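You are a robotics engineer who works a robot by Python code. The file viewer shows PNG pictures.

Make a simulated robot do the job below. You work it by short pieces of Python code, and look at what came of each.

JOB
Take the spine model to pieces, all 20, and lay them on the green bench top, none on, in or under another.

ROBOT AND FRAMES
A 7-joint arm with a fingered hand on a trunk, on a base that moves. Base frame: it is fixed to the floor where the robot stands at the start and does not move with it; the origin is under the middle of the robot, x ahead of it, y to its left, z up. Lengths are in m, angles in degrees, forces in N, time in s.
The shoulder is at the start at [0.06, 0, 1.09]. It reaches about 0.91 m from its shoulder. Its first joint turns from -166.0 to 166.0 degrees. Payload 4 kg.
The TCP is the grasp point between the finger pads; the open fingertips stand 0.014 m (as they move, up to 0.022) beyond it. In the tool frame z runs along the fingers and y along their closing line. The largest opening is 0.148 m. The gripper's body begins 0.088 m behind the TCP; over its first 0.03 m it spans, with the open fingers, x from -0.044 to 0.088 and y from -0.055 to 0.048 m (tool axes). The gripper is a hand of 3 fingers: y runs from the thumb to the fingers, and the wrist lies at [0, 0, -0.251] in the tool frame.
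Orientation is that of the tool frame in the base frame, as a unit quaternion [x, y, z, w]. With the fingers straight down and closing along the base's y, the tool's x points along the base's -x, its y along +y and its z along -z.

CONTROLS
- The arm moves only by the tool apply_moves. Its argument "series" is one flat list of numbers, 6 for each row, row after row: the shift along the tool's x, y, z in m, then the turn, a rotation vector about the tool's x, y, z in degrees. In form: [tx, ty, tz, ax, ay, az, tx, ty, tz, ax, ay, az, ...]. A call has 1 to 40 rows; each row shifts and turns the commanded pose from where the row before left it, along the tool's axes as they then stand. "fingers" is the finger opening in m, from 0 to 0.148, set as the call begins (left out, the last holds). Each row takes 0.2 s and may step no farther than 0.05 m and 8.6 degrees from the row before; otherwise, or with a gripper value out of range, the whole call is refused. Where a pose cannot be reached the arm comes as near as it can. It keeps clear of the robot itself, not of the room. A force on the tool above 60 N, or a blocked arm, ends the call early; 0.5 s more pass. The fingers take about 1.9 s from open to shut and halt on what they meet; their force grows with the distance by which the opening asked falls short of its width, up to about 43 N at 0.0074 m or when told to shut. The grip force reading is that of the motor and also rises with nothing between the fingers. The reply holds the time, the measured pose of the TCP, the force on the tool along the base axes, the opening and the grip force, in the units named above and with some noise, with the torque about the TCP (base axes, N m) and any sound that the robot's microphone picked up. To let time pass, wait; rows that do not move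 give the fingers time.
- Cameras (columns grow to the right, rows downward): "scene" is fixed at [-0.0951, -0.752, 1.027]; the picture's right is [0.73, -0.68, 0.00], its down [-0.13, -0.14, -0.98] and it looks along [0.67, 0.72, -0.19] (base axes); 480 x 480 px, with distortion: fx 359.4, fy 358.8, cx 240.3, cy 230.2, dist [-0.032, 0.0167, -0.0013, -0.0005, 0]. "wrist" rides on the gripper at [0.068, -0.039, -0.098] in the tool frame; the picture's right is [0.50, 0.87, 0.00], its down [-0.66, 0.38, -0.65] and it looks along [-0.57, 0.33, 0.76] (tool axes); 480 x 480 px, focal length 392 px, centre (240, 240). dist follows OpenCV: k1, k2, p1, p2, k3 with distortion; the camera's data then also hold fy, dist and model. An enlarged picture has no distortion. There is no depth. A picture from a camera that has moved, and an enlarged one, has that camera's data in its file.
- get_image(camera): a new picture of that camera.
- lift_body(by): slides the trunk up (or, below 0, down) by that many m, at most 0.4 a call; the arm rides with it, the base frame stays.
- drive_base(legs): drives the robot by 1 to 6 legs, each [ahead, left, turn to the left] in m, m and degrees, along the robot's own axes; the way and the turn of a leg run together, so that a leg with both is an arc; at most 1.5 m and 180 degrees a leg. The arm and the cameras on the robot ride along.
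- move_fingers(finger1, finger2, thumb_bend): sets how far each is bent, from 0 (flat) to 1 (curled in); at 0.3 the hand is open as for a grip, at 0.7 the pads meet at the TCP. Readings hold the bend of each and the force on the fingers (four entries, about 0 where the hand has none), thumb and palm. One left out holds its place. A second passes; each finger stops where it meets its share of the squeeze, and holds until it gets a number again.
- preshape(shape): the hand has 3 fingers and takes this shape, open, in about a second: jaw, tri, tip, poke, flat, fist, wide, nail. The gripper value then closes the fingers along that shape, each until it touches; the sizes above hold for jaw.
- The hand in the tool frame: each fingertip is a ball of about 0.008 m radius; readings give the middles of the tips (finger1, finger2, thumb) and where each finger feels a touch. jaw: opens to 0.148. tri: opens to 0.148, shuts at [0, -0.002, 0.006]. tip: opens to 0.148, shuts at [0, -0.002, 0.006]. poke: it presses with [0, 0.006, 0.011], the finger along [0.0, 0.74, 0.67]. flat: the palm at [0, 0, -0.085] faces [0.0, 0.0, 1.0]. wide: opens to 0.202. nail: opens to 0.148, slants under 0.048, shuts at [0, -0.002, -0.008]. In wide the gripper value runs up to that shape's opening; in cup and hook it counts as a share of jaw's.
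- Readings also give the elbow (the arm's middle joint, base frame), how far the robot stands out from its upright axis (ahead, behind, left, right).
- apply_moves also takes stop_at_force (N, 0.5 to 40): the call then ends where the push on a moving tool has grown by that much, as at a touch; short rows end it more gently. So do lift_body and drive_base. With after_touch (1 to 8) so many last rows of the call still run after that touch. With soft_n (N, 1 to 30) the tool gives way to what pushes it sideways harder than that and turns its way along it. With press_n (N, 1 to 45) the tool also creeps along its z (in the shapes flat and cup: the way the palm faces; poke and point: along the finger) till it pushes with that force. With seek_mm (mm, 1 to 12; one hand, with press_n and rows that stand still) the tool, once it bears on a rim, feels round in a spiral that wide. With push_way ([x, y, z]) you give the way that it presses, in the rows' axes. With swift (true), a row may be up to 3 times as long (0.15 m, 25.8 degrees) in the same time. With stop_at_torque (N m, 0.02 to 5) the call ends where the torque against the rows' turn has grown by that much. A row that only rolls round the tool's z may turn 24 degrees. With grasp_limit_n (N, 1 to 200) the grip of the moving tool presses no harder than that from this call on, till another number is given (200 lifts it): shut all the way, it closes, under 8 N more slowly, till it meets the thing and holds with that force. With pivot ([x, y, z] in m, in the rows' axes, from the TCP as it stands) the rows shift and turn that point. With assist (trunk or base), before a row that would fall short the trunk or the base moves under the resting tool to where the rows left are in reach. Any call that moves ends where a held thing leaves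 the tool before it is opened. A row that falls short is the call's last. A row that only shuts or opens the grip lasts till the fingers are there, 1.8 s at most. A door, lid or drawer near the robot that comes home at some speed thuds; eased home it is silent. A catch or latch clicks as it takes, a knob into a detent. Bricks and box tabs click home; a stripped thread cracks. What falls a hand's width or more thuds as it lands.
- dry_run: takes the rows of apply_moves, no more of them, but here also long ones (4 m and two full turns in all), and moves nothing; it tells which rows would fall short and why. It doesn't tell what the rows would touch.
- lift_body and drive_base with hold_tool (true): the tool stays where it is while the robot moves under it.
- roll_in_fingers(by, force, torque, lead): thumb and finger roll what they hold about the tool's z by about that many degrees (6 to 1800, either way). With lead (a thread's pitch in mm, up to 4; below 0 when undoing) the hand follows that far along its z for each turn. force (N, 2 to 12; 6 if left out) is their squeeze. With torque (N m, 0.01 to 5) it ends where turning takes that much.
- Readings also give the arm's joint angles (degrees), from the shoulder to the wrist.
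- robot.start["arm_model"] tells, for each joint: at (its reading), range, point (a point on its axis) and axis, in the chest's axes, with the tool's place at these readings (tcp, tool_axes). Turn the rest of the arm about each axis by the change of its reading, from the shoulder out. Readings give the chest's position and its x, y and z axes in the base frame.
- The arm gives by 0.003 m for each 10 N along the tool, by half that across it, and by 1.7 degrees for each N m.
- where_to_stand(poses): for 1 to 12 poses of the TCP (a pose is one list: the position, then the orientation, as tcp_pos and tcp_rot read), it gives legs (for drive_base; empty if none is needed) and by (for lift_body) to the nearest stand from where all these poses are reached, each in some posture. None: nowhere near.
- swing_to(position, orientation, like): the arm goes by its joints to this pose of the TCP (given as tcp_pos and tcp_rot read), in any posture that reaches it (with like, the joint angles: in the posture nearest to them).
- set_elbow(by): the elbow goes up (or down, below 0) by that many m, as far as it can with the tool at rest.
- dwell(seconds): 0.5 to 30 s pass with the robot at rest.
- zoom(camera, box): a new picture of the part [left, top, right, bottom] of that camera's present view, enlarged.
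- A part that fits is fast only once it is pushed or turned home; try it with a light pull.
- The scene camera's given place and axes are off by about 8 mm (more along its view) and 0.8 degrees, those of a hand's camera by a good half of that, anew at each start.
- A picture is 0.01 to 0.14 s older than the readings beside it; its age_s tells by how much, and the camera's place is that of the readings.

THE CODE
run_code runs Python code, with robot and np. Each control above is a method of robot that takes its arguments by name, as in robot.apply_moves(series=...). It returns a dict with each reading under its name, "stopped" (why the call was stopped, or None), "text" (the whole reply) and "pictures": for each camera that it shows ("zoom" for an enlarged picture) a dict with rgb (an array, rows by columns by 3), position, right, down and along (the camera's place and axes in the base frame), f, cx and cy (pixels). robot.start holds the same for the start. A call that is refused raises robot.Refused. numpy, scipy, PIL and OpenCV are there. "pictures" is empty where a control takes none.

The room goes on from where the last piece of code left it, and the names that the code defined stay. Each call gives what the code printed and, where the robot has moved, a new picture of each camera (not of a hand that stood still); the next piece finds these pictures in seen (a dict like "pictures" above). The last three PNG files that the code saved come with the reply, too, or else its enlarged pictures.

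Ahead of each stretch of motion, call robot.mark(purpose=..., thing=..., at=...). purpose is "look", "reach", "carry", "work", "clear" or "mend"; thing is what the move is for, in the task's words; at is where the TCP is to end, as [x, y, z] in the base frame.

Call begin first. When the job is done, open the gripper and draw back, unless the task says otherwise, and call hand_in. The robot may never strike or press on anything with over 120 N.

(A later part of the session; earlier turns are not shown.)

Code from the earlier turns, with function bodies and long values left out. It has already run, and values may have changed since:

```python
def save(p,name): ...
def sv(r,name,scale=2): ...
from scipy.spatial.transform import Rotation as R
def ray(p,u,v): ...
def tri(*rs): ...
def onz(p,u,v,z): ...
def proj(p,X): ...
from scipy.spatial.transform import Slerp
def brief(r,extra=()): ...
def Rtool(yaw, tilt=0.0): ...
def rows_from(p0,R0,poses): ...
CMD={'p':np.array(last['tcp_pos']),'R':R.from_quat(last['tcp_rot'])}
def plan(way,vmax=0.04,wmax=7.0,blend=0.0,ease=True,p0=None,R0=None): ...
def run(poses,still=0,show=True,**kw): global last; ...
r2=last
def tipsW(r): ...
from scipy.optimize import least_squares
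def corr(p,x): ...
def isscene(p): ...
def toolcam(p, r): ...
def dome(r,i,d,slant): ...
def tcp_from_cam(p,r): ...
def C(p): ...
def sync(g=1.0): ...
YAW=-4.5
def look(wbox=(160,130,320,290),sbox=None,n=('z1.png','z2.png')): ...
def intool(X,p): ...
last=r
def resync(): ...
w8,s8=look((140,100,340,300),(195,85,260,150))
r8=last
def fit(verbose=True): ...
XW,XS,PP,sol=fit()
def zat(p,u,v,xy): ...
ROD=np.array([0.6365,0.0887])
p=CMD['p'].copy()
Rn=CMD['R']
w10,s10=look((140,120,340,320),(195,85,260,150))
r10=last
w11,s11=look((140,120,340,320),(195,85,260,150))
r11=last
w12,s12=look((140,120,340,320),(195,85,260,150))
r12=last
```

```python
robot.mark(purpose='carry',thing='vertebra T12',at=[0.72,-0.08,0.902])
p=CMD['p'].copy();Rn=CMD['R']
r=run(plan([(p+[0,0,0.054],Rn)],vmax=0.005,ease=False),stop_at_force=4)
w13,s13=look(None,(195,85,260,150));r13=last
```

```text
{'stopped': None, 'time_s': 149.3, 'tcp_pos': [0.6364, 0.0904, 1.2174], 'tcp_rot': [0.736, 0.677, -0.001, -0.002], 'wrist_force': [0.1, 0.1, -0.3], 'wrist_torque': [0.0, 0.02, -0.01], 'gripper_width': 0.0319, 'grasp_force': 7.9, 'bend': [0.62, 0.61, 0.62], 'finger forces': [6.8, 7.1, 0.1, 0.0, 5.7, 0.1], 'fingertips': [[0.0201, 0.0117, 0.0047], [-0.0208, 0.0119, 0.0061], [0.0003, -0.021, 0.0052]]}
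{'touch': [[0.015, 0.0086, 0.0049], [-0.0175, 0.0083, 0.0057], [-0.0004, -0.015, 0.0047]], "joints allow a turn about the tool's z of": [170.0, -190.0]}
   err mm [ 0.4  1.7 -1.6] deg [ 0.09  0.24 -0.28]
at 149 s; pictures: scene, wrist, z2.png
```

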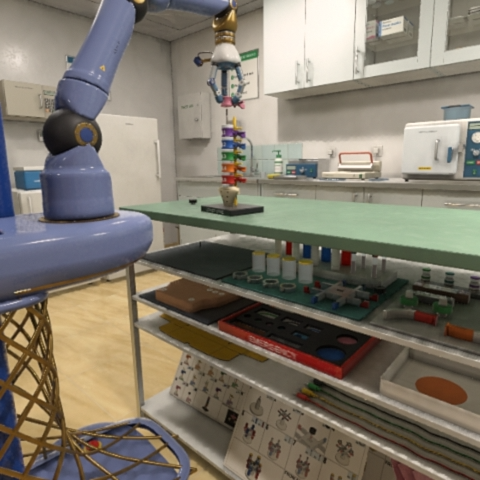

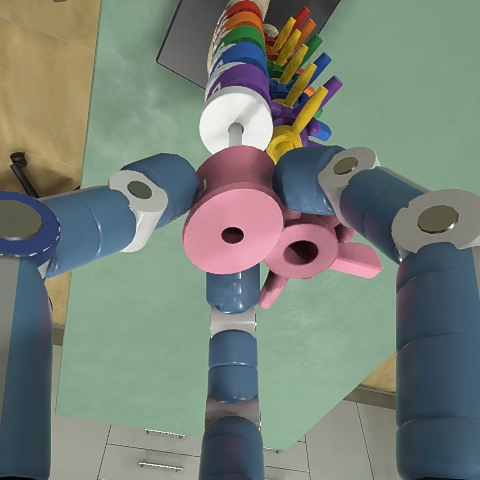

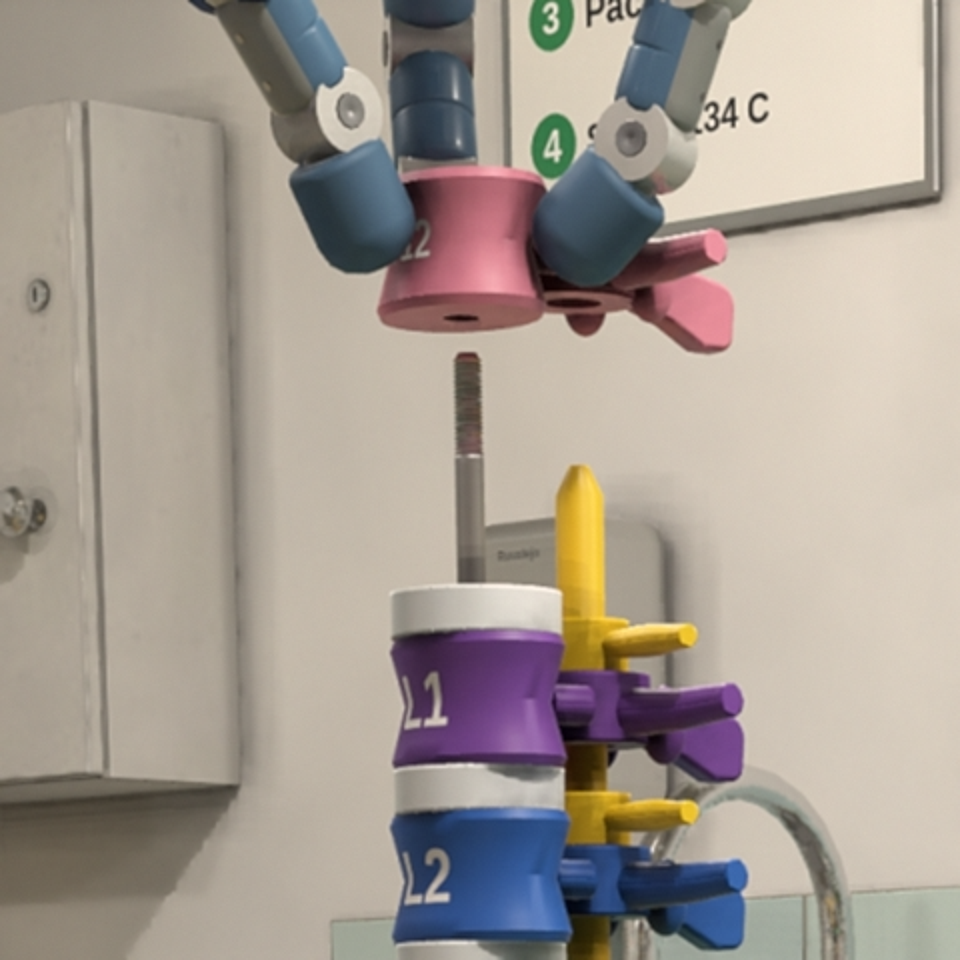

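```python
def carry_to(xy,z,Rt,mid=None,rise=0.012,vmax=0.042):
    p=CMD['p'].copy();xy=np.array(xy)
    side=np.sign(xy[1]-ROD[1])
    a=np.array([p[0]+0.25*(xy[0]-p[0]),ROD[1]+side*0.10,p[2]+rise])
    b=np.array([xy[0]-0.01*np.sign(xy[0]-0.6),ROD[1]+side*max(0.165,0.9*abs(xy[1]-ROD[1])),1.10])
    sl=Slerp([0,1],R.concatenate([CMD['R'],Rt]))
    return plan([(p+[0,side*0.01,rise],CMD['R']),(a,sl(0.25)),(b,sl(0.7)),(np.r_[xy,z+0.07],Rt),(np.r_[xy,z],Rt)],blend=0.02,vmax=vmax)
def touch(depth=0.012,step=0.0012,f=2.0,show=True):
    p=CMD['p'].copy();Rn=CMD['R']
    return run([(p-[0,0,d],Rn) for d in np.arange(1,int(depth/step)+1)*step],stop_at_force=f,show=show)
way=carry_to([0.72,-0.09],0.907,Rtool(YAW))
print(len(way),robot.dry_run(series=rows_from(CMD['p'],CMD['R'],way))['text'])
r=run(way)
r=touch()
w14,s14=look(None,(265,160,335,230));r14=last
```

```text
12 every row is in reach
fingertips at the last pose, as now bent (base frame): [[0.732, -0.071, 0.901], [0.729, -0.112, 0.901], [0.698, -0.089, 0.902]]
{'stopped': None, 'time_s': 152.2, 'tcp_pos': [0.7181, -0.0883, 0.9046], 'tcp_rot': [0.735, 0.678, -0.002, -0.003], 'wrist_force': [-0.4, -1.0, 0.2], 'wrist_torque': [0.0, -0.02, 0.03], 'gripper_width': 0.0321, 'grasp_force': 7.9, 'bend': [0.62, 0.61, 0.62], 'finger forces': [7.1, 7.0, 0.0, 0.0, 5.4, 0.0], 'fingertips': [[0.0205, 0.0116, 0.0051], [-0.0206, 0.0125, 0.0057], [0.0003, -0.021, 0.0052]]}
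{'touch': [[0.0155, 0.0087, 0.0045], [-0.0163, 0.0094, 0.0045], [0.0, -0.0148, 0.0057]], "joints allow a turn about the tool's z of": [210.0, -190.0]}
   err mm [-1.9  1.7 -2.4] deg [ 0.1   0.4  -0.12]
{'stopped': "stopped in row 8: the force on the tool changed by as much as was asked; the commanded pose now lies on the row's line, as far along as the tool got", 'time_s': 154.3, 'tcp_pos': [0.7186, -0.0903, 0.9007], 'tcp_rot': [0.735, 0.678, -0.002, -0.002], 'wrist_force': [-0.6, -0.6, 1.1], 'wrist_torque': [0.01, 0.02, 0.01], 'gripper_width': 0.0322, 'grasp_force': 8.1, 'bend': [0.62, 0.62, 0.62], 'finger forces': [7.4, 7.7, 0.1, 0.0, 6.2, 0.0], 'fingertips': [[0.0201, 0.0122, 0.0053], [-0.021, 0.0117, 0.0056], [0.0003, -0.021, 0.0052]]}
{'touch': [[0.0161, 0.0088, 0.005], [-0.017, 0.0093, 0.0047], [-0.0004, -0.0147, 0.0044]], "joints allow a turn about the tool's z of": [210.0, -190.0], 'stopped in row 8': "the force on the tool changed by as much as was asked; the commanded pose now lies on the row's line, as far along as the tool got"}
   err mm [-1.4 -0.3  5.7] deg [ 0.01  0.32 -0.12]
at 154 s; pictures: scene, wrist, z2.png
```

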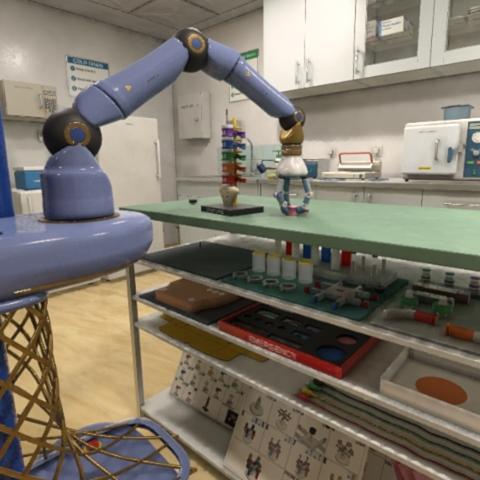

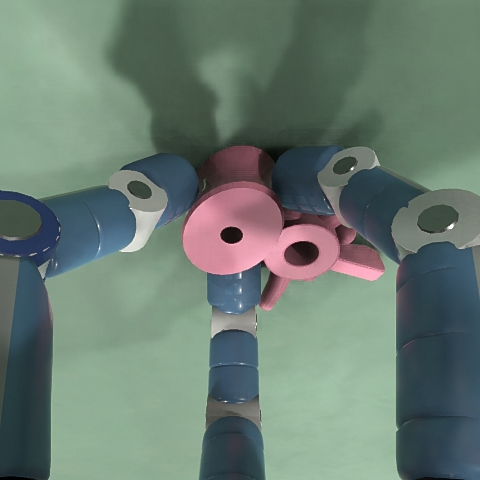

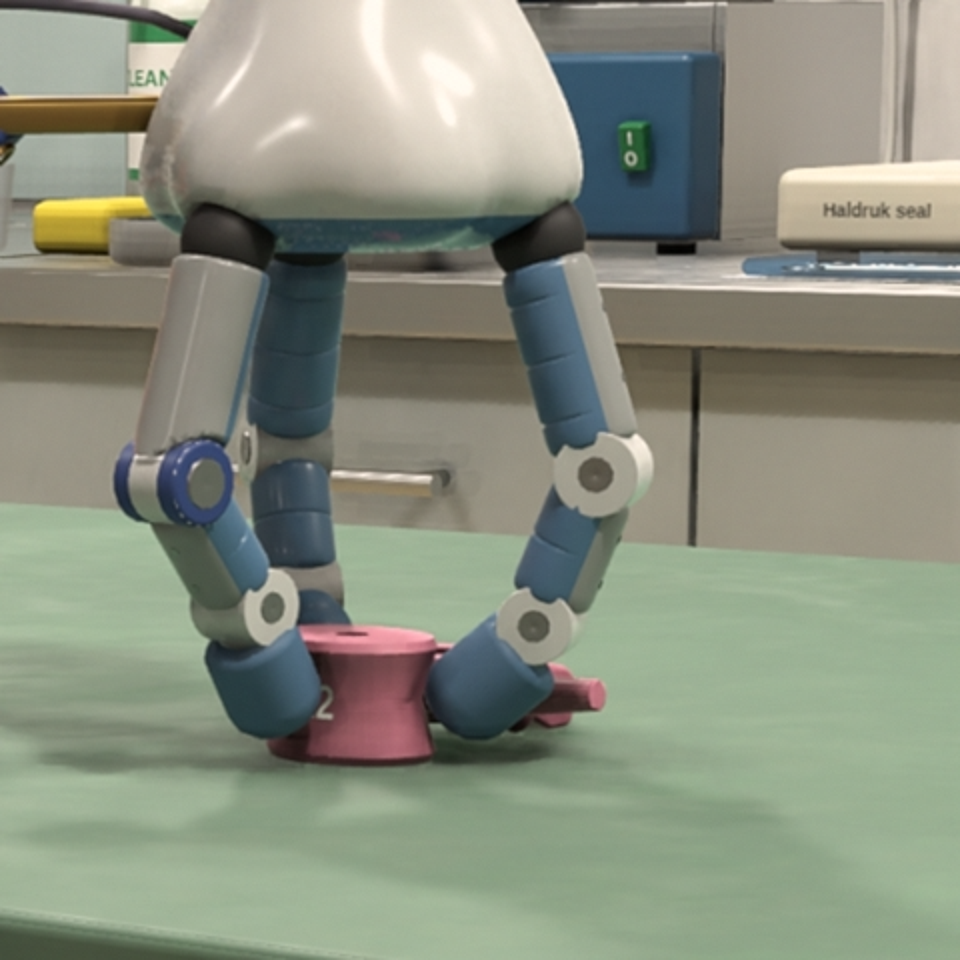

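```python
def release(name,w,up=0.04):
    p=CMD['p'].copy();Rn=CMD['R']
    robot.mark(purpose='clear',thing=name,at=[float(v) for v in p+[0,0,up]])
    return run([(p,Rn),(p,Rn),(p+[0,0,0.004],Rn),(p+[0,0,0.018],Rn),(p+[0,0,up],Rn)],fingers=w,show=False)
def back_over(xy,z,Rt,ztop=1.235):
    p=CMD['p'].copy();side=np.sign(p[1]-ROD[1])
    sl=Slerp([0,1],R.concatenate([CMD['R'],Rt]))
    b=np.array([p[0]+0.3*(xy[0]-p[0]),ROD[1]+side*max(0.165,0.8*abs(p[1]-ROD[1])),1.10])
    a=np.array([p[0]+0.75*(xy[0]-p[0]),ROD[1]+side*0.10,ztop])
    return plan([(p+[0,0,0.03],CMD['R']),(b,sl(0.3)),(a,sl(0.8)),(np.r_[xy,ztop+0.005],Rt),(np.r_[xy,z],Rt)],blend=0.015,vmax=0.042)
r=release('vertebra T12',0.048)
robot.mark(purpose='reach',thing='disc under T12',at=[0.6355,0.0887,1.150])
r=run(back_over(ROD+[-0.001,0],1.175,Rtool(YAW)),still=1)
w15,s15=look((140,100,340,300),(195,85,260,150));r15=last;print(tcp_from_cam(w15,r15))
s15b=sv(robot.zoom(camera='scene',box=[265,170,325,230]),'z3.png',1)
```

```text
{'stopped': None, 'time_s': 159.6, 'tcp_pos': [0.6356, 0.089, 1.1734], 'tcp_rot': [0.736, 0.677, -0.001, 0.002], 'wrist_force': [-0.4, 0.8, -0.4], 'wrist_torque': [-0.02, 0.0, -0.01], 'gripper_width': 0.0474, 'grasp_force': 0.0, 'bend': [0.57, 0.57, 0.57], 'finger forces': [0.1, 0.1, 0.0, 0.0, 0.0, 0.0], 'fingertips': [[0.0277, 0.0159, 0.0062], [-0.0277, 0.0154, 0.0059], [0.0002, -0.0312, 0.006]]}
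{"joints allow a turn about the tool's z of": [170.0, -190.0]}
   err mm [ 0.1  0.3 -1.6] deg [-0.25 -0.07 -0.28]
[0.6379 0.0875 1.1742]
at 160 s; pictures: scene, wrist, z1.png, z2.png, z3.png
```

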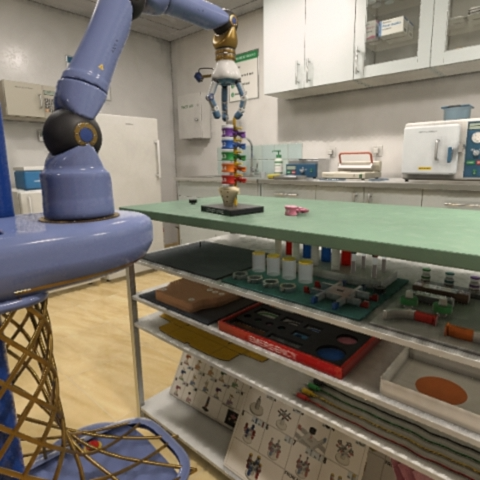

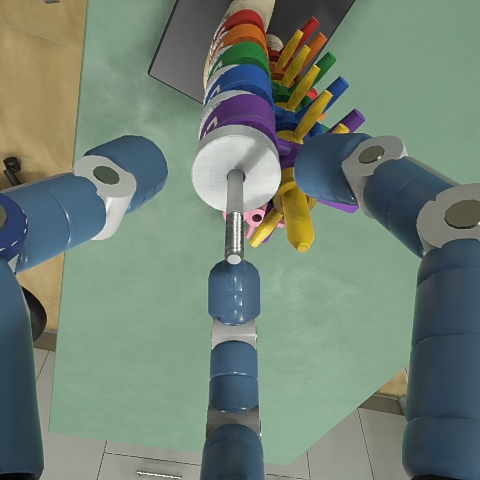

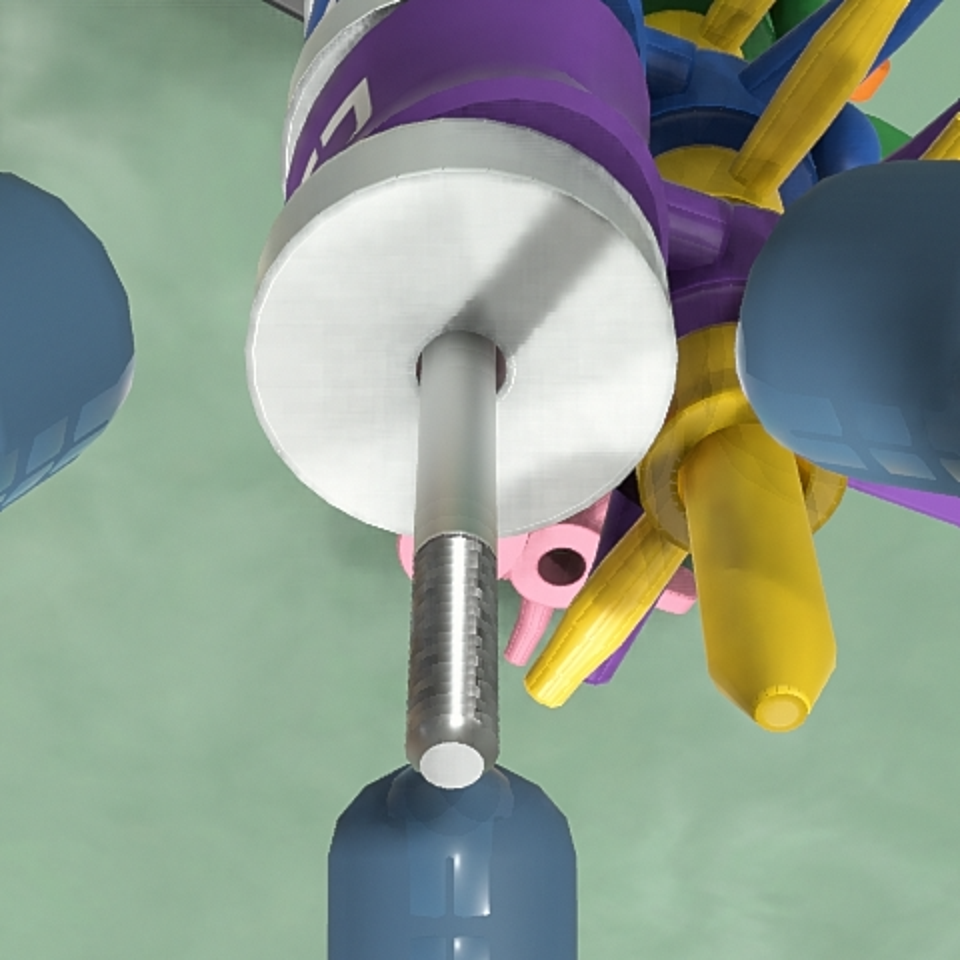

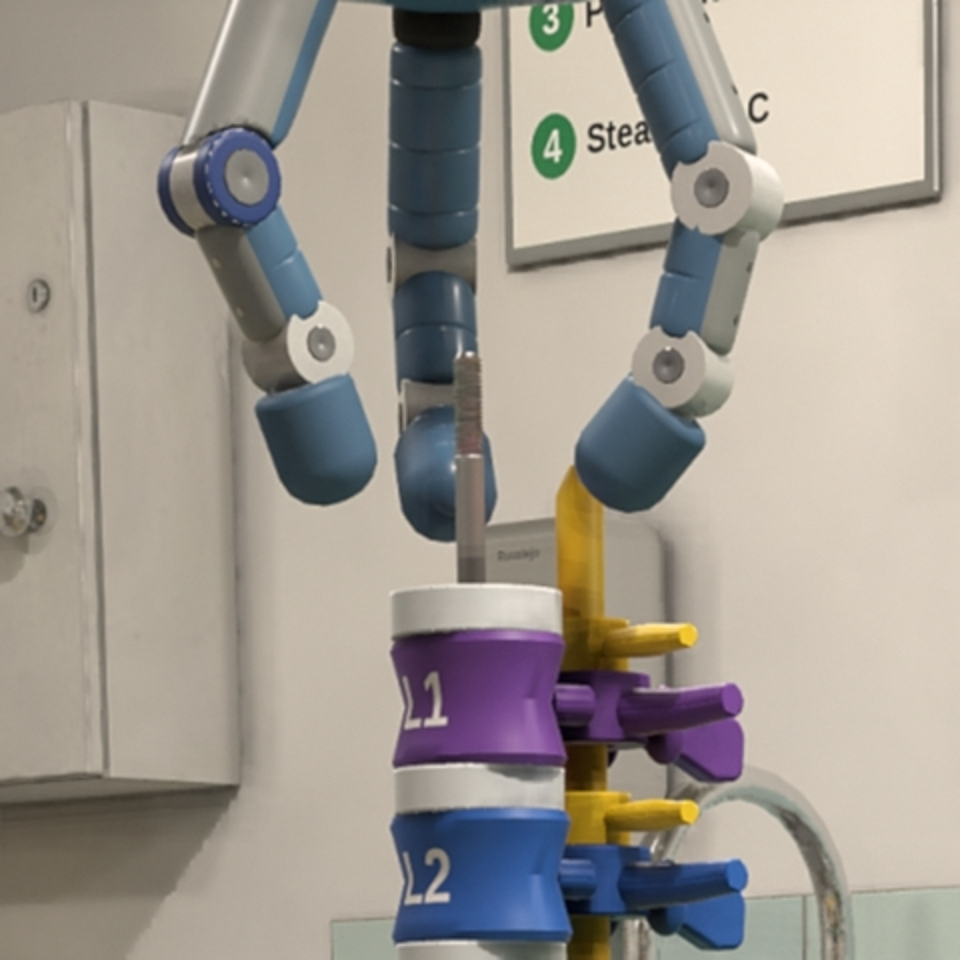

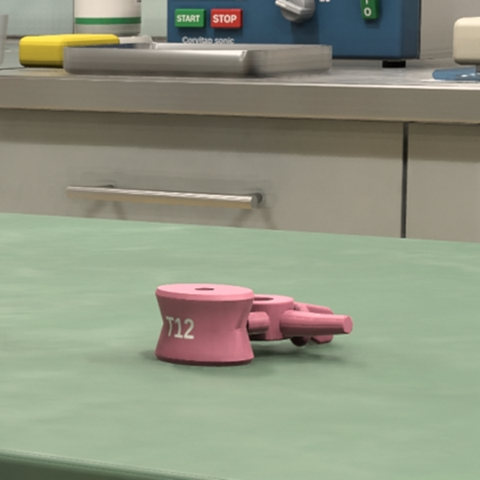

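```python
CMD['p']=CMD['p']+np.array([0.0003,0,-0.001])
r=run(plan([([ROD[0]-0.0003,ROD[1],1.150],Rtool(YAW))],vmax=0.005,ease=False),still=1,stop_at_force=2.5)
if not r['stopped']:
    r=run([],still=1,fingers=0.0,grasp_limit_n=6)
w16,s16=look((140,120,340,320),(200,100,255,155));r16=last;print(tcp_from_cam(w16,r16))
```

```text
{'stopped': None, 'time_s': 161.1, 'tcp_pos': [0.6358, 0.089, 1.1503], 'tcp_rot': [0.736, 0.677, -0.001, 0.002], 'wrist_force': [0.0, 0.3, -0.1], 'wrist_torque': [-0.02, 0.0, 0.03], 'gripper_width': 0.0474, 'grasp_force': 0.1, 'bend': [0.57, 0.57, 0.57], 'finger forces': [0.0, 0.1, 0.0, 0.1, 0.0, 0.0], 'fingertips': [[0.0277, 0.0159, 0.0062], [-0.0277, 0.0154, 0.0059], [0.0002, -0.0312, 0.006]]}
{"joints allow a turn about the tool's z of": [170.0, -190.0]}
   err mm [-0.4  0.3  0.3] deg [-0.25 -0.07 -0.28]
{'stopped': None, 'time_s': 162.4, 'tcp_pos': [0.636, 0.089, 1.1503], 'tcp_rot': [0.736, 0.677, -0.001, 0.002], 'wrist_force': [-1.0, 0.1, -0.5], 'wrist_torque': [0.03, 0.0, 0.01], 'gripper_width': 0.0316, 'grasp_force': 6.0, 'bend': [0.61, 0.62, 0.62], 'finger forces': [5.5, 5.4, 0.0, 0.1, 5.3, 0.0], 'fingertips': [[0.0213, 0.0122, 0.005], [-0.0207, 0.0122, 0.0059], [0.0008, -0.0207, 0.0063]]}
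{'mean force': [0.25, -0.07, 0.24], 'touch': [[0.0155, 0.0087, 0.0053], [-0.0164, 0.0098, 0.0056], [-0.0003, -0.0155, 0.0056]], "joints allow a turn about the tool's z of": [170.0, -190.0]}
   err mm [-0.2  0.3  0.3] deg [-0.25 -0.07 -0.28]
[0.6347 0.0893 1.1495]
at 162 s; pictures: scene, wrist, z1.png, z2.png
```

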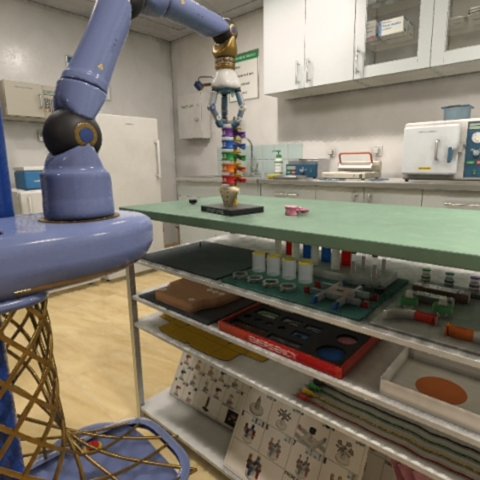

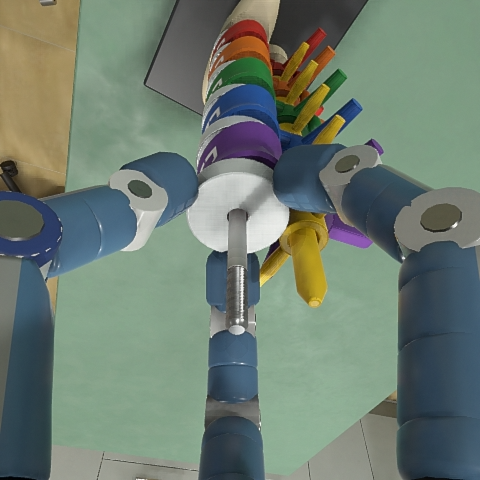

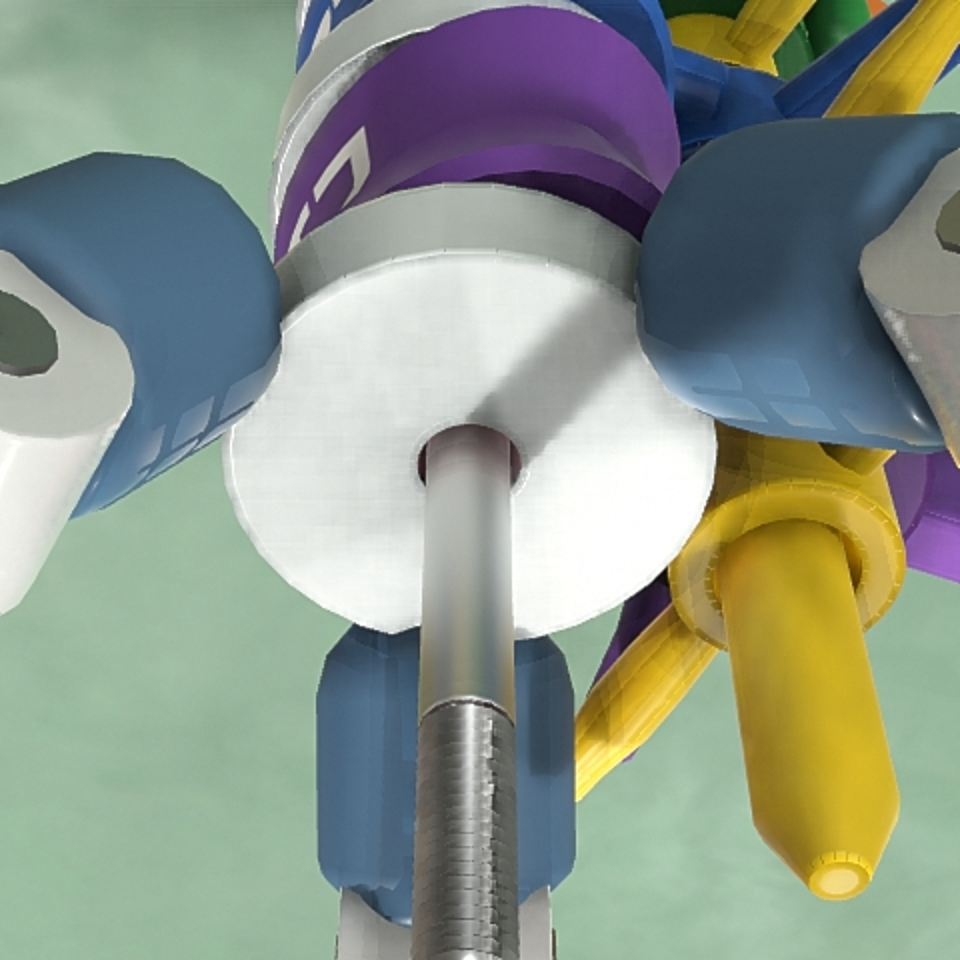

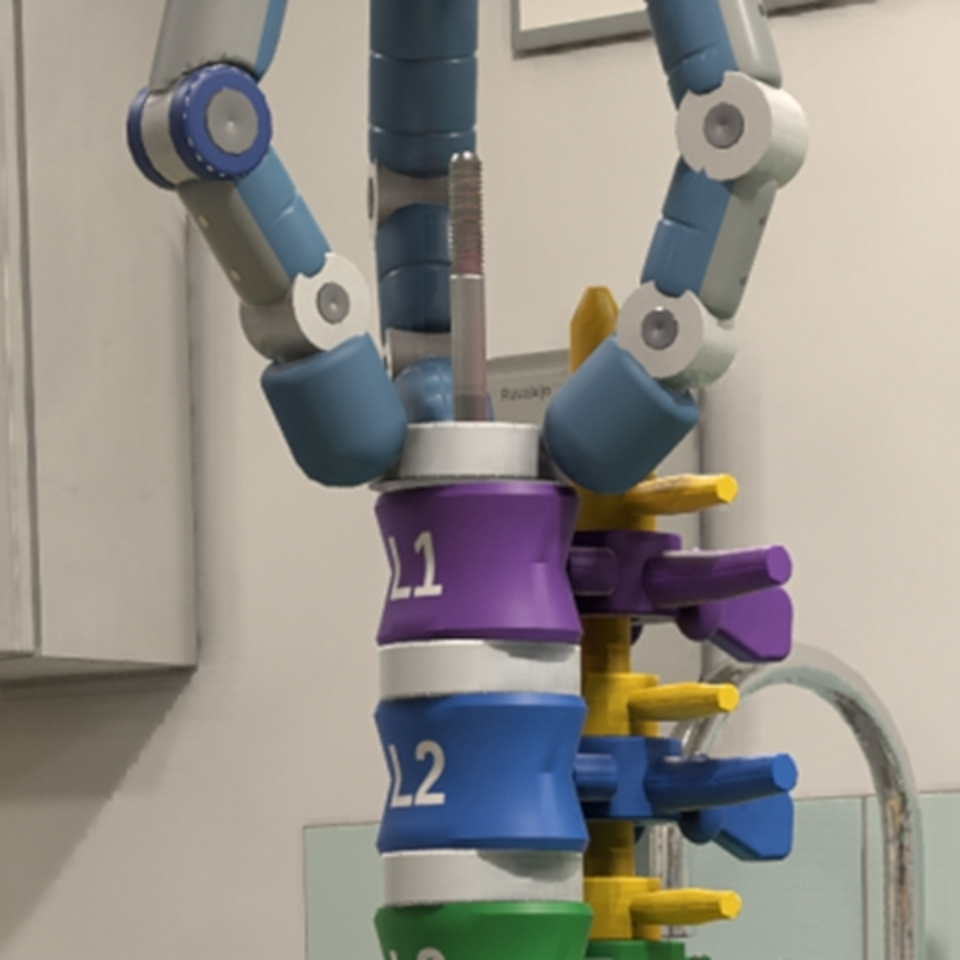

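```python
robot.mark(purpose='carry',thing='disc under T12',at=[0.645,0.365,0.896])
p=CMD['p'].copy();Rn=CMD['R']
r=run(plan([(p+[0,0,0.064],Rn)],vmax=0.005,ease=False),stop_at_force=3)
w17,s17=look(None,(195,85,260,150));r17=last
```

```text
{'stopped': None, 'time_s': 165.5, 'tcp_pos': [0.6341, 0.091, 1.2137], 'tcp_rot': [0.734, 0.679, -0.002, 0.001], 'wrist_force': [0.2, 0.2, -0.8], 'wrist_torque': [-0.04, 0.01, -0.01], 'gripper_width': 0.0317, 'grasp_force': 5.8, 'bend': [0.61, 0.62, 0.62], 'finger forces': [5.2, 5.4, 0.1, 0.0, 5.0, 0.0], 'fingertips': [[0.0213, 0.0122, 0.005], [-0.0207, 0.0122, 0.0059], [0.0008, -0.0207, 0.0063]]}
{'touch': [[0.0164, 0.0087, 0.0049], [-0.0164, 0.0099, 0.0052], [0.0007, -0.0151, 0.007]], "joints allow a turn about the tool's z of": [170.0, -190.0]}
   err mm [-2.1  2.3 -0.3] deg [-0.24  0.09  0.04]
at 166 s; pictures: scene, wrist, z2.png
```

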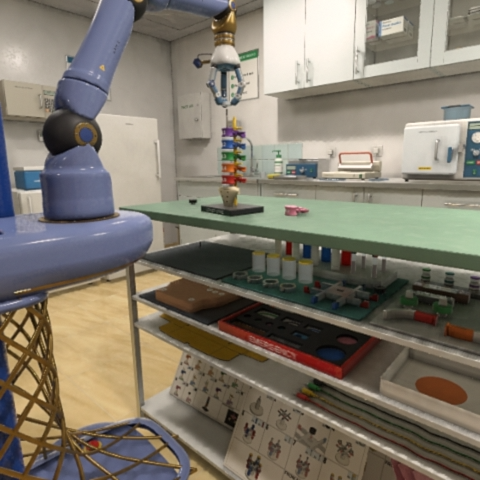

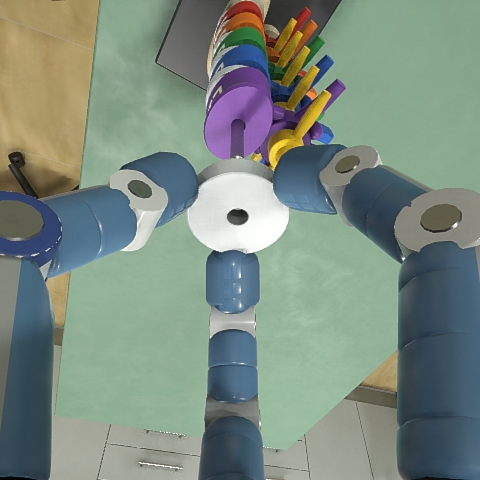

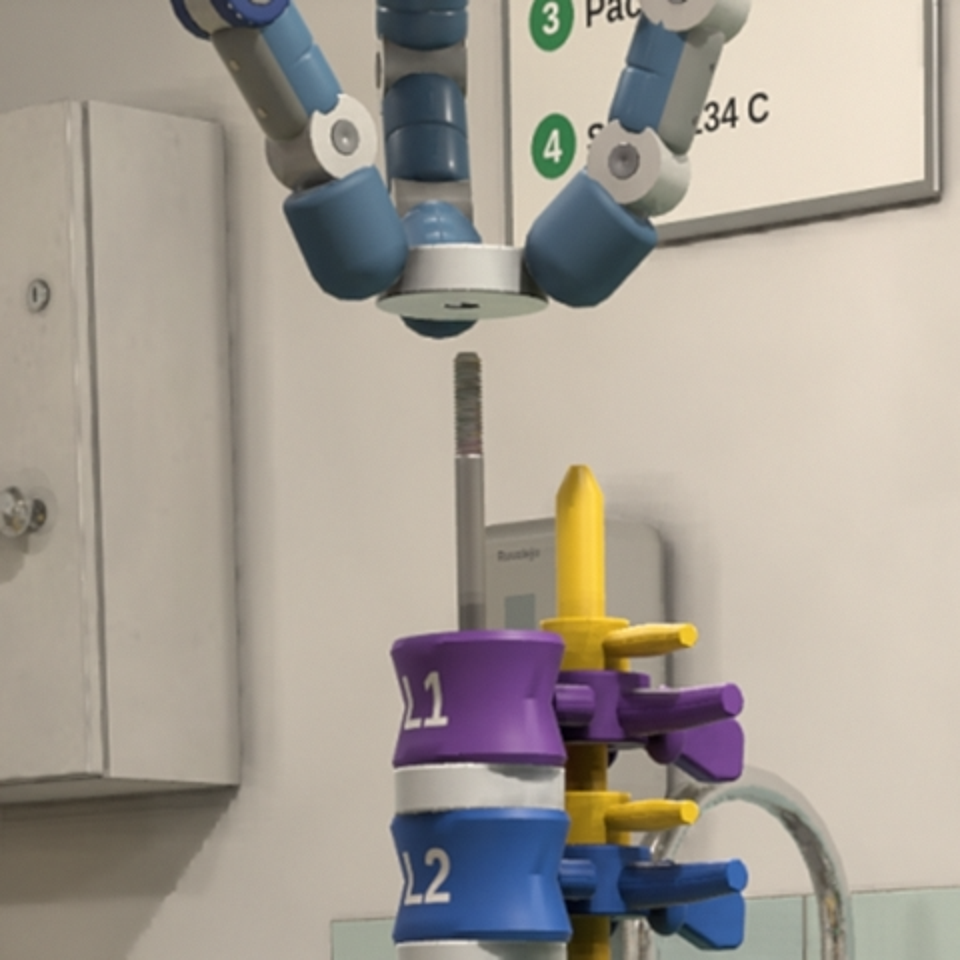

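```python
way=carry_to([0.645,0.365],0.902,Rtool(YAW))
r=run(way)
r=touch(depth=0.014)
w18,s18=look(None,(150,165,205,220));r18=last
```

```text
{'stopped': None, 'time_s': 168.7, 'tcp_pos': [0.6473, 0.3676, 0.9003], 'tcp_rot': [0.735, 0.678, -0.001, 0.001], 'wrist_force': [0.3, -0.3, -0.9], 'wrist_torque': [-0.01, -0.01, -0.01], 'gripper_width': 0.0317, 'grasp_force': 5.2, 'bend': [0.61, 0.62, 0.62], 'finger forces': [5.2, 5.0, 0.0, 0.0, 4.9, 0.1], 'fingertips': [[0.0213, 0.0122, 0.005], [-0.0207, 0.0122, 0.0059], [0.0007, -0.0209, 0.0051]]}
{'touch': [[0.0162, 0.0094, 0.0052], [-0.0155, 0.009, 0.0051], [0.0002, -0.0148, 0.0059]], "joints allow a turn about the tool's z of": [160.0, -240.0]}
   err mm [ 2.3  2.6 -1.7] deg [-0.16  0.01 -0.12]
{'stopped': "stopped in row 7: the force on the tool changed by as much as was asked; the commanded pose now lies on the row's line, as far along as the tool got", 'time_s': 170.6, 'tcp_pos': [0.6435, 0.365, 0.8948], 'tcp_rot': [0.735, 0.678, -0.001, 0.001], 'wrist_force': [1.1, 0.3, 2.1], 'wrist_torque': [-0.01, 0.02, 0.01], 'gripper_width': 0.0318, 'grasp_force': 5.8, 'bend': [0.61, 0.62, 0.62], 'finger forces': [5.7, 6.0, 0.0, 0.1, 5.5, 0.0], 'fingertips': [[0.0213, 0.0122, 0.005], [-0.0207, 0.0122, 0.0059], [0.0007, -0.0209, 0.0051]]}
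{'touch': [[0.0171, 0.0091, 0.0056], [-0.0159, 0.0101, 0.0061], [0.0002, -0.0159, 0.006]], "joints allow a turn about the tool's z of": [160.0, -240.0], 'stopped in row 7': "the force on the tool changed by as much as was asked; the commanded pose now lies on the row's line, as far along as the tool got"}
   err mm [-1.5  0.   6. ] deg [-0.16  0.01 -0.12]
at 171 s; pictures: scene, wrist, z2.png
```

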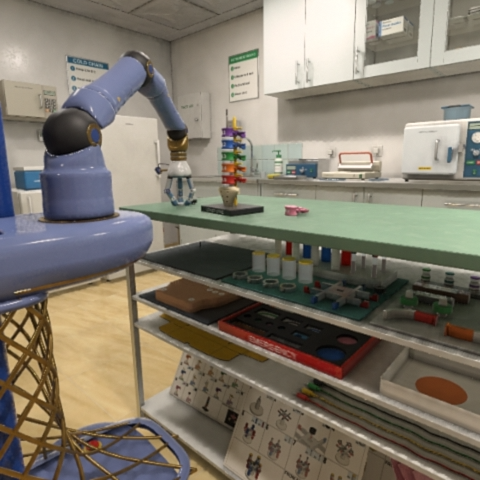

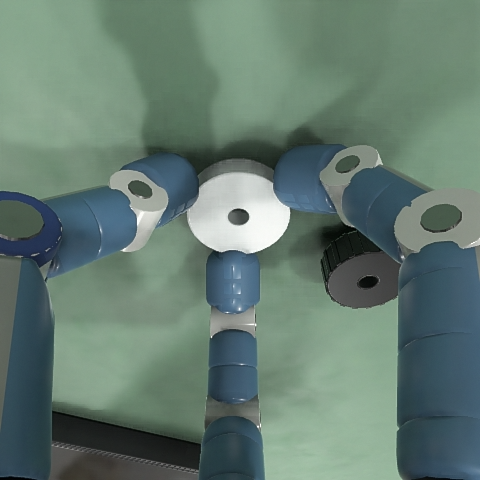

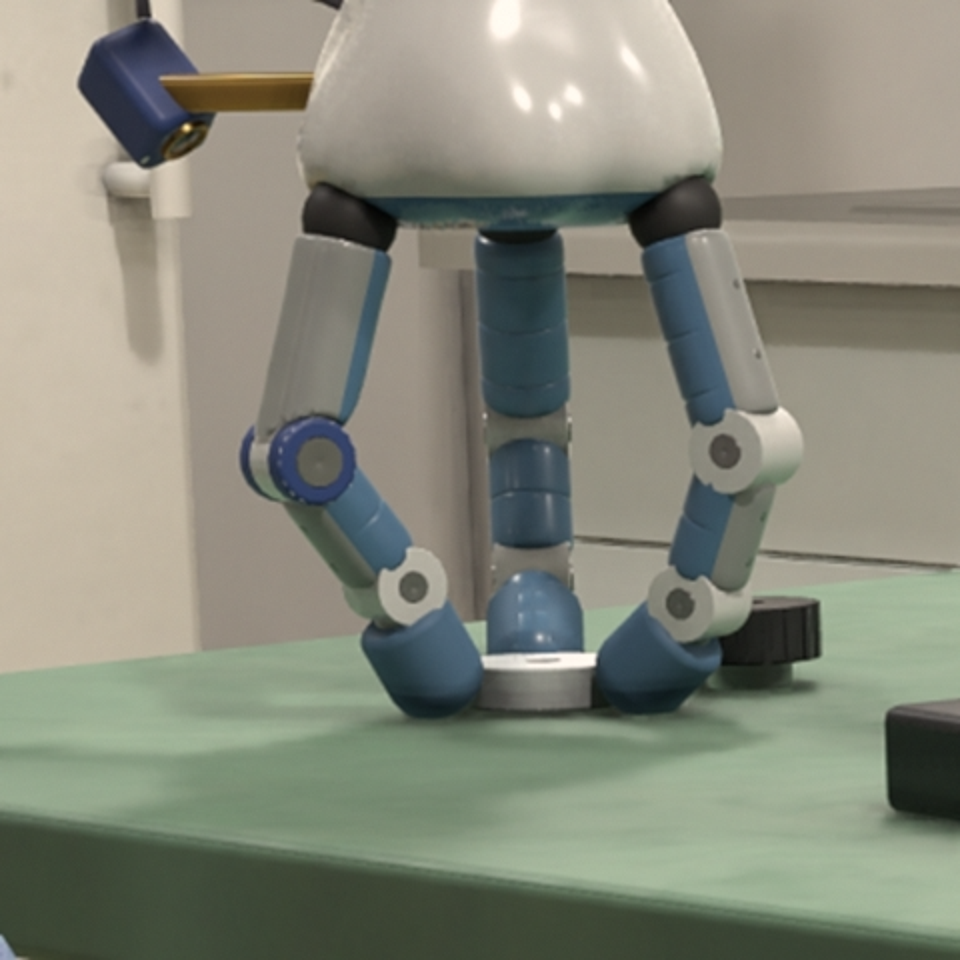

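```python
r=release('disc under T12',0.048)
robot.mark(purpose='reach',thing='top nerve',at=[0.641,0.0874,1.1435])
r=run(back_over([0.641,0.0874],1.168,Rtool(-3.8)),still=1,fingers=0.096)
w19,s19=look((200,90,400,290),(195,85,260,150));r19=last;print(tcp_from_cam(w19,r19))
```

```text
{'stopped': None, 'time_s': 176.2, 'tcp_pos': [0.6421, 0.0855, 1.1697], 'tcp_rot': [0.732, 0.682, 0.001, 0.001], 'wrist_force': [0.1, -0.5, 0.1], 'wrist_torque': [-0.03, 0.0, 0.01], 'gripper_width': 0.0944, 'grasp_force': 0.2, 'bend': [0.44, 0.44, 0.45], 'finger forces': [0.0, 0.0, 0.0, 0.0, 0.0, 0.0], 'fingertips': [[0.0481, 0.0279, 0.0058], [-0.0482, 0.0279, 0.0061], [0.0005, -0.0558, 0.0055]]}
{"joints allow a turn about the tool's z of": [170.0, -190.0]}
   err mm [ 1.1 -1.9  1.7] deg [-0.01 -0.16 -0.25]
[0.6417 0.0868 1.1694]
at 176 s; pictures: scene, wrist, z1.png, z2.png
```

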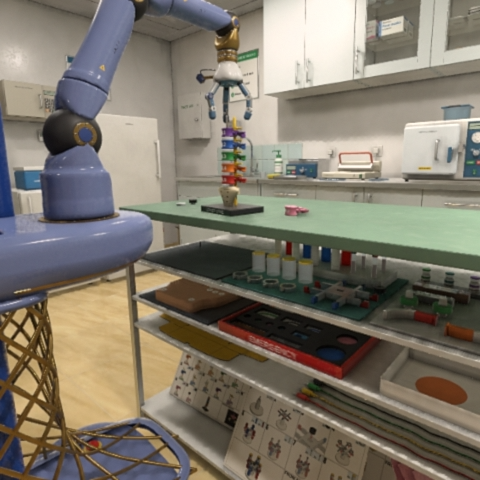

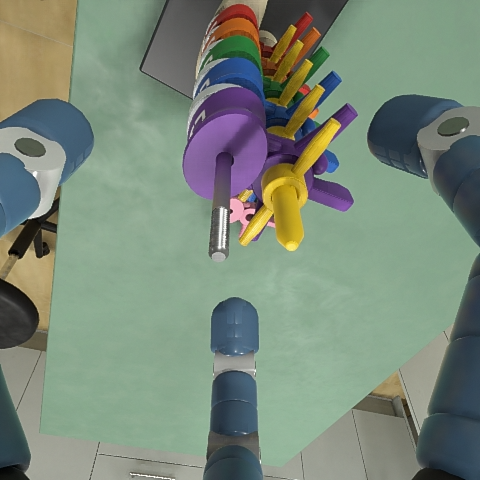

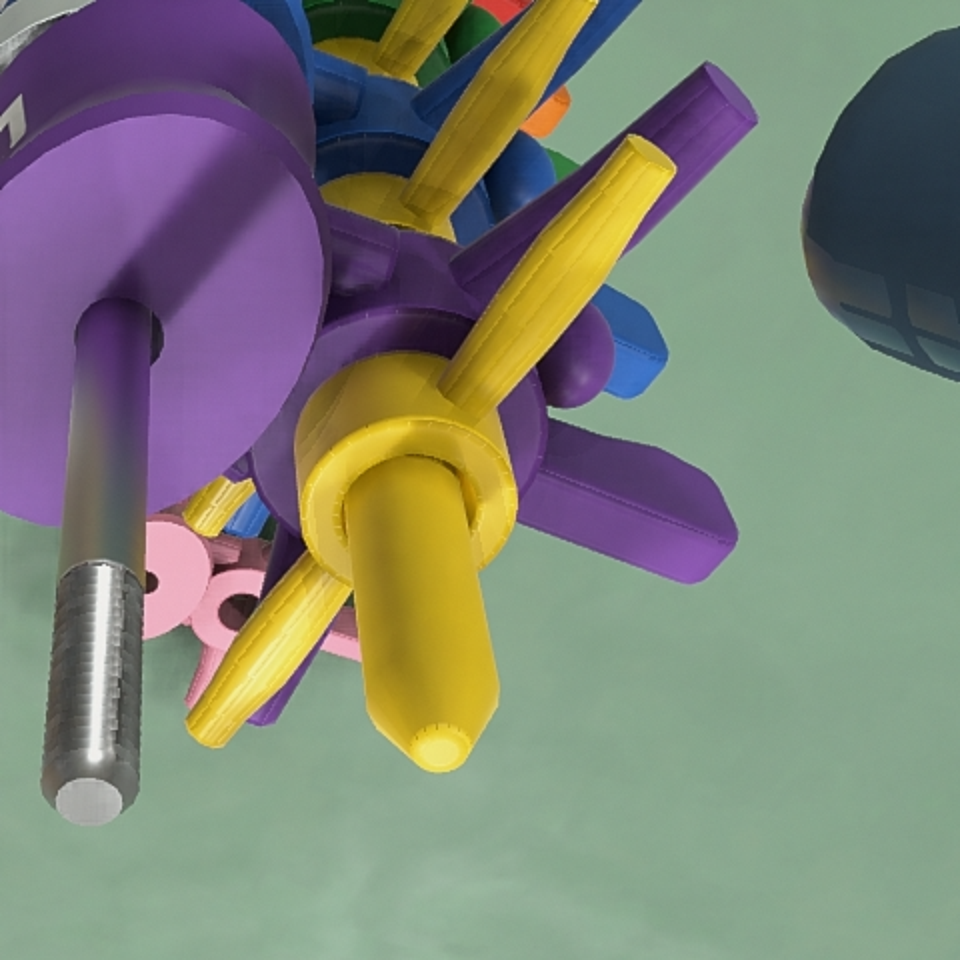

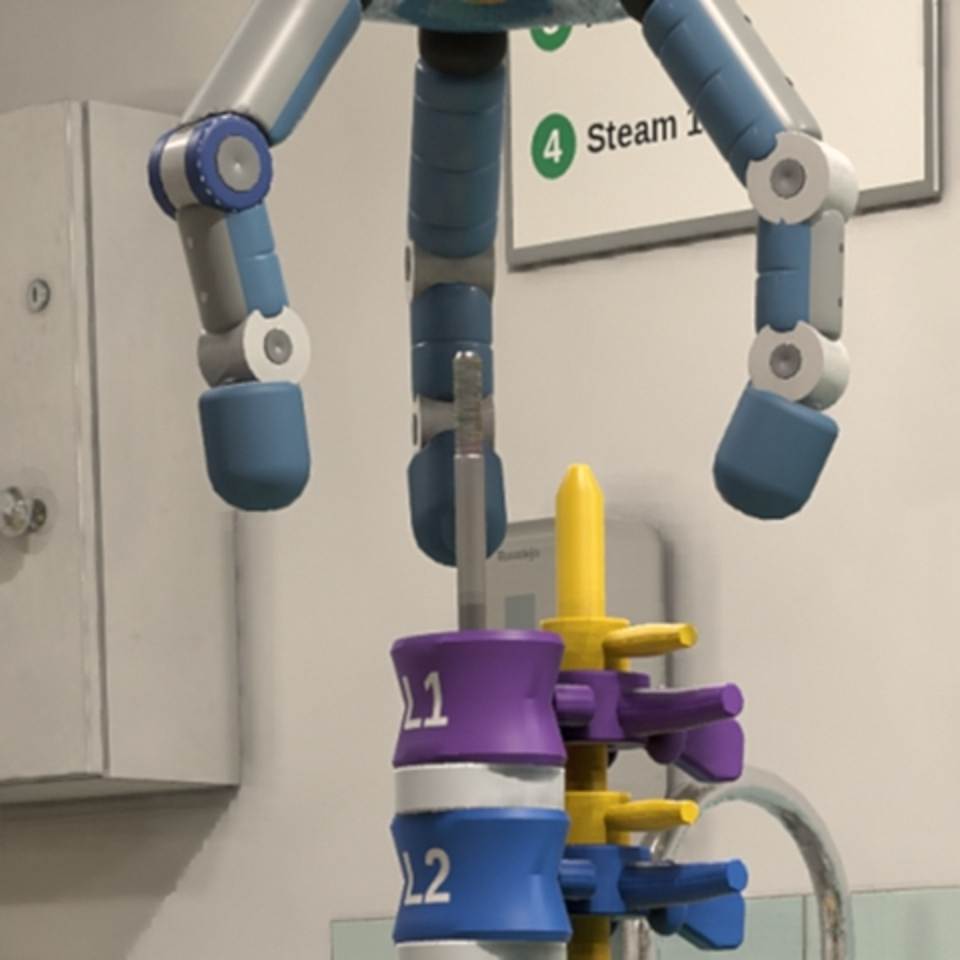

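```python
def wcam(p,pos,Rr):
    # corrected hand camera for a given TCP pose
    t=corr(toolcam(p,r2),XW);q=dict(p)
    q['position']=np.array(pos)+Rr.apply(t['position'])
    for k in('right','down','along'):q[k]=Rr.apply(t[k])
    return q
def locate(p,r,marks,verbose=True):
    # TCP place from readings and known landmarks; marks: list of (X,u,v) in displayed pixels
    Rr=R.from_quat(r['tcp_rot']);c0=(np.array(r['tcp_pos'])+tcp_from_cam(p,r))/2
    def res(x):
        q=wcam(p,c0+x[:3],R.from_rotvec(x[3:])*Rr);o=[x[:3]/0.0008,x[3:]/np.radians(0.15)]
        for X,u,v in marks:o.append((proj(q,X)-[u/2,v/2])*((X-q['position'])@q['along'])/p['f']/0.0002)
        return np.concatenate(o)
    s=least_squares(res,np.zeros(6),x_scale=0.001)
    if verbose:print('tcp',c0+s.x[:3],'shift',s.x[:3]*1000,'res',np.round(s.fun[6:],1))
    return c0+s.x[:3],R.from_rotvec(s.x[3:])*Rr
pos,Rr=locate(w19,r19,[(PP['rod'],89,802),(PP['cord'],440,748)])
q=wcam(w19,pos,Rr)
for z in (1.137,1.138,1.139):
    L=onz(q,652/2,155/2,z);Rt=onz(q,206/2,737/2,z);print(z,L,Rt,(L+Rt)/2,np.linalg.norm(L-Rt),np.degrees(np.arctan2(-(L-Rt)[0],(L-Rt)[1])))
print(tri(ray(q,206/2,737/2),ray(C(s19),687/2,635/2)),CMD['p'])
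for w_,r_,m in [(w15,r15,[(452,764),(781,711)]),(w11,r11,[(449,777),(796,704)]),(w10,r10,[(443,526),(755,498)]),(w8,r8,[(453,495),(740,490)])]:
    locate(w_,r_,[(PP['rod'],*m[0]),(PP['cord'],*m[1])])
```

```text
tcp [0.6412 0.0862 1.1699] shift [-0.683   0.0683  0.3392] res [-1.  -0.1  0.8  0.1]
1.137 [0.6678 0.1195 1.137 ] [0.6631 0.0508 1.137 ] [0.6655 0.0852 1.137 ] 0.06879331221210186 -3.901112315108392
1.138 [0.6674 0.1198 1.138 ] [0.6627 0.0516 1.138 ] [0.665  0.0857 1.138 ] 0.06828998714041082 -3.901112315108384
1.139 [0.6669 0.1201 1.139 ] [0.6623 0.0524 1.139 ] [0.6646 0.0863 1.139 ] 0.06778666206871965 -3.9011123151084766
(array([0.6624, 0.052 , 1.1377]), [0.0005433660056802625, 0.000543366005680031]) [0.641  0.0874 1.168 ]
tcp [0.6352 0.0884 1.1735] shift [-1.5291  0.1217 -0.2858] res [-0.9  0.4  0.4 -0.7]
tcp [0.6351 0.0886 1.1645] shift [-1.0284 -0.0359  0.143 ] res [-0.9  0.2  0.6 -0.2]
tcp [0.6359 0.0884 1.1871] shift [-0.5524  0.0359 -0.1464] res [-0.2 -0.2  0.1  0.1]
tcp [0.6353 0.0887 1.2023] shift [-0.557   0.0177  0.0456] res [-0.5  0.3  0.4 -0.3]
at 176 s; pictures: none, as the robot has not moved
```

```python
CMD['p']=pos.copy()
r=run(plan([([0.6413,0.0874,1.1436],Rtool(-3.7))],vmax=0.005,ease=False),still=1,stop_at_force=2.5,grasp_limit_n=5)
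w20,s20=look((200,100,420,320),(200,100,260,160));r20=last
```

```text
{'stopped': None, 'time_s': 177.8, 'tcp_pos': [0.6428, 0.088, 1.142], 'tcp_rot': [0.728, 0.685, 0.0, -0.001], 'wrist_force': [-0.1, 0.9, -0.4], 'wrist_torque': [0.02, 0.01, 0.0], 'gripper_width': 0.0944, 'grasp_force': 0.1, 'bend': [0.44, 0.44, 0.45], 'finger forces': [0.0, 0.0, 0.1, 0.0, 0.0, 0.0], 'fingertips': [[0.0481, 0.0279, 0.0058], [-0.0482, 0.0279, 0.0061], [0.0005, -0.0558, 0.0055]]}
{"joints allow a turn about the tool's z of": [170.0, -190.0]}
   err mm [ 1.5  0.6 -1.6] deg [0.08 0.08 0.21]
at 178 s; pictures: scene, wrist, z1.png, z2.png
```

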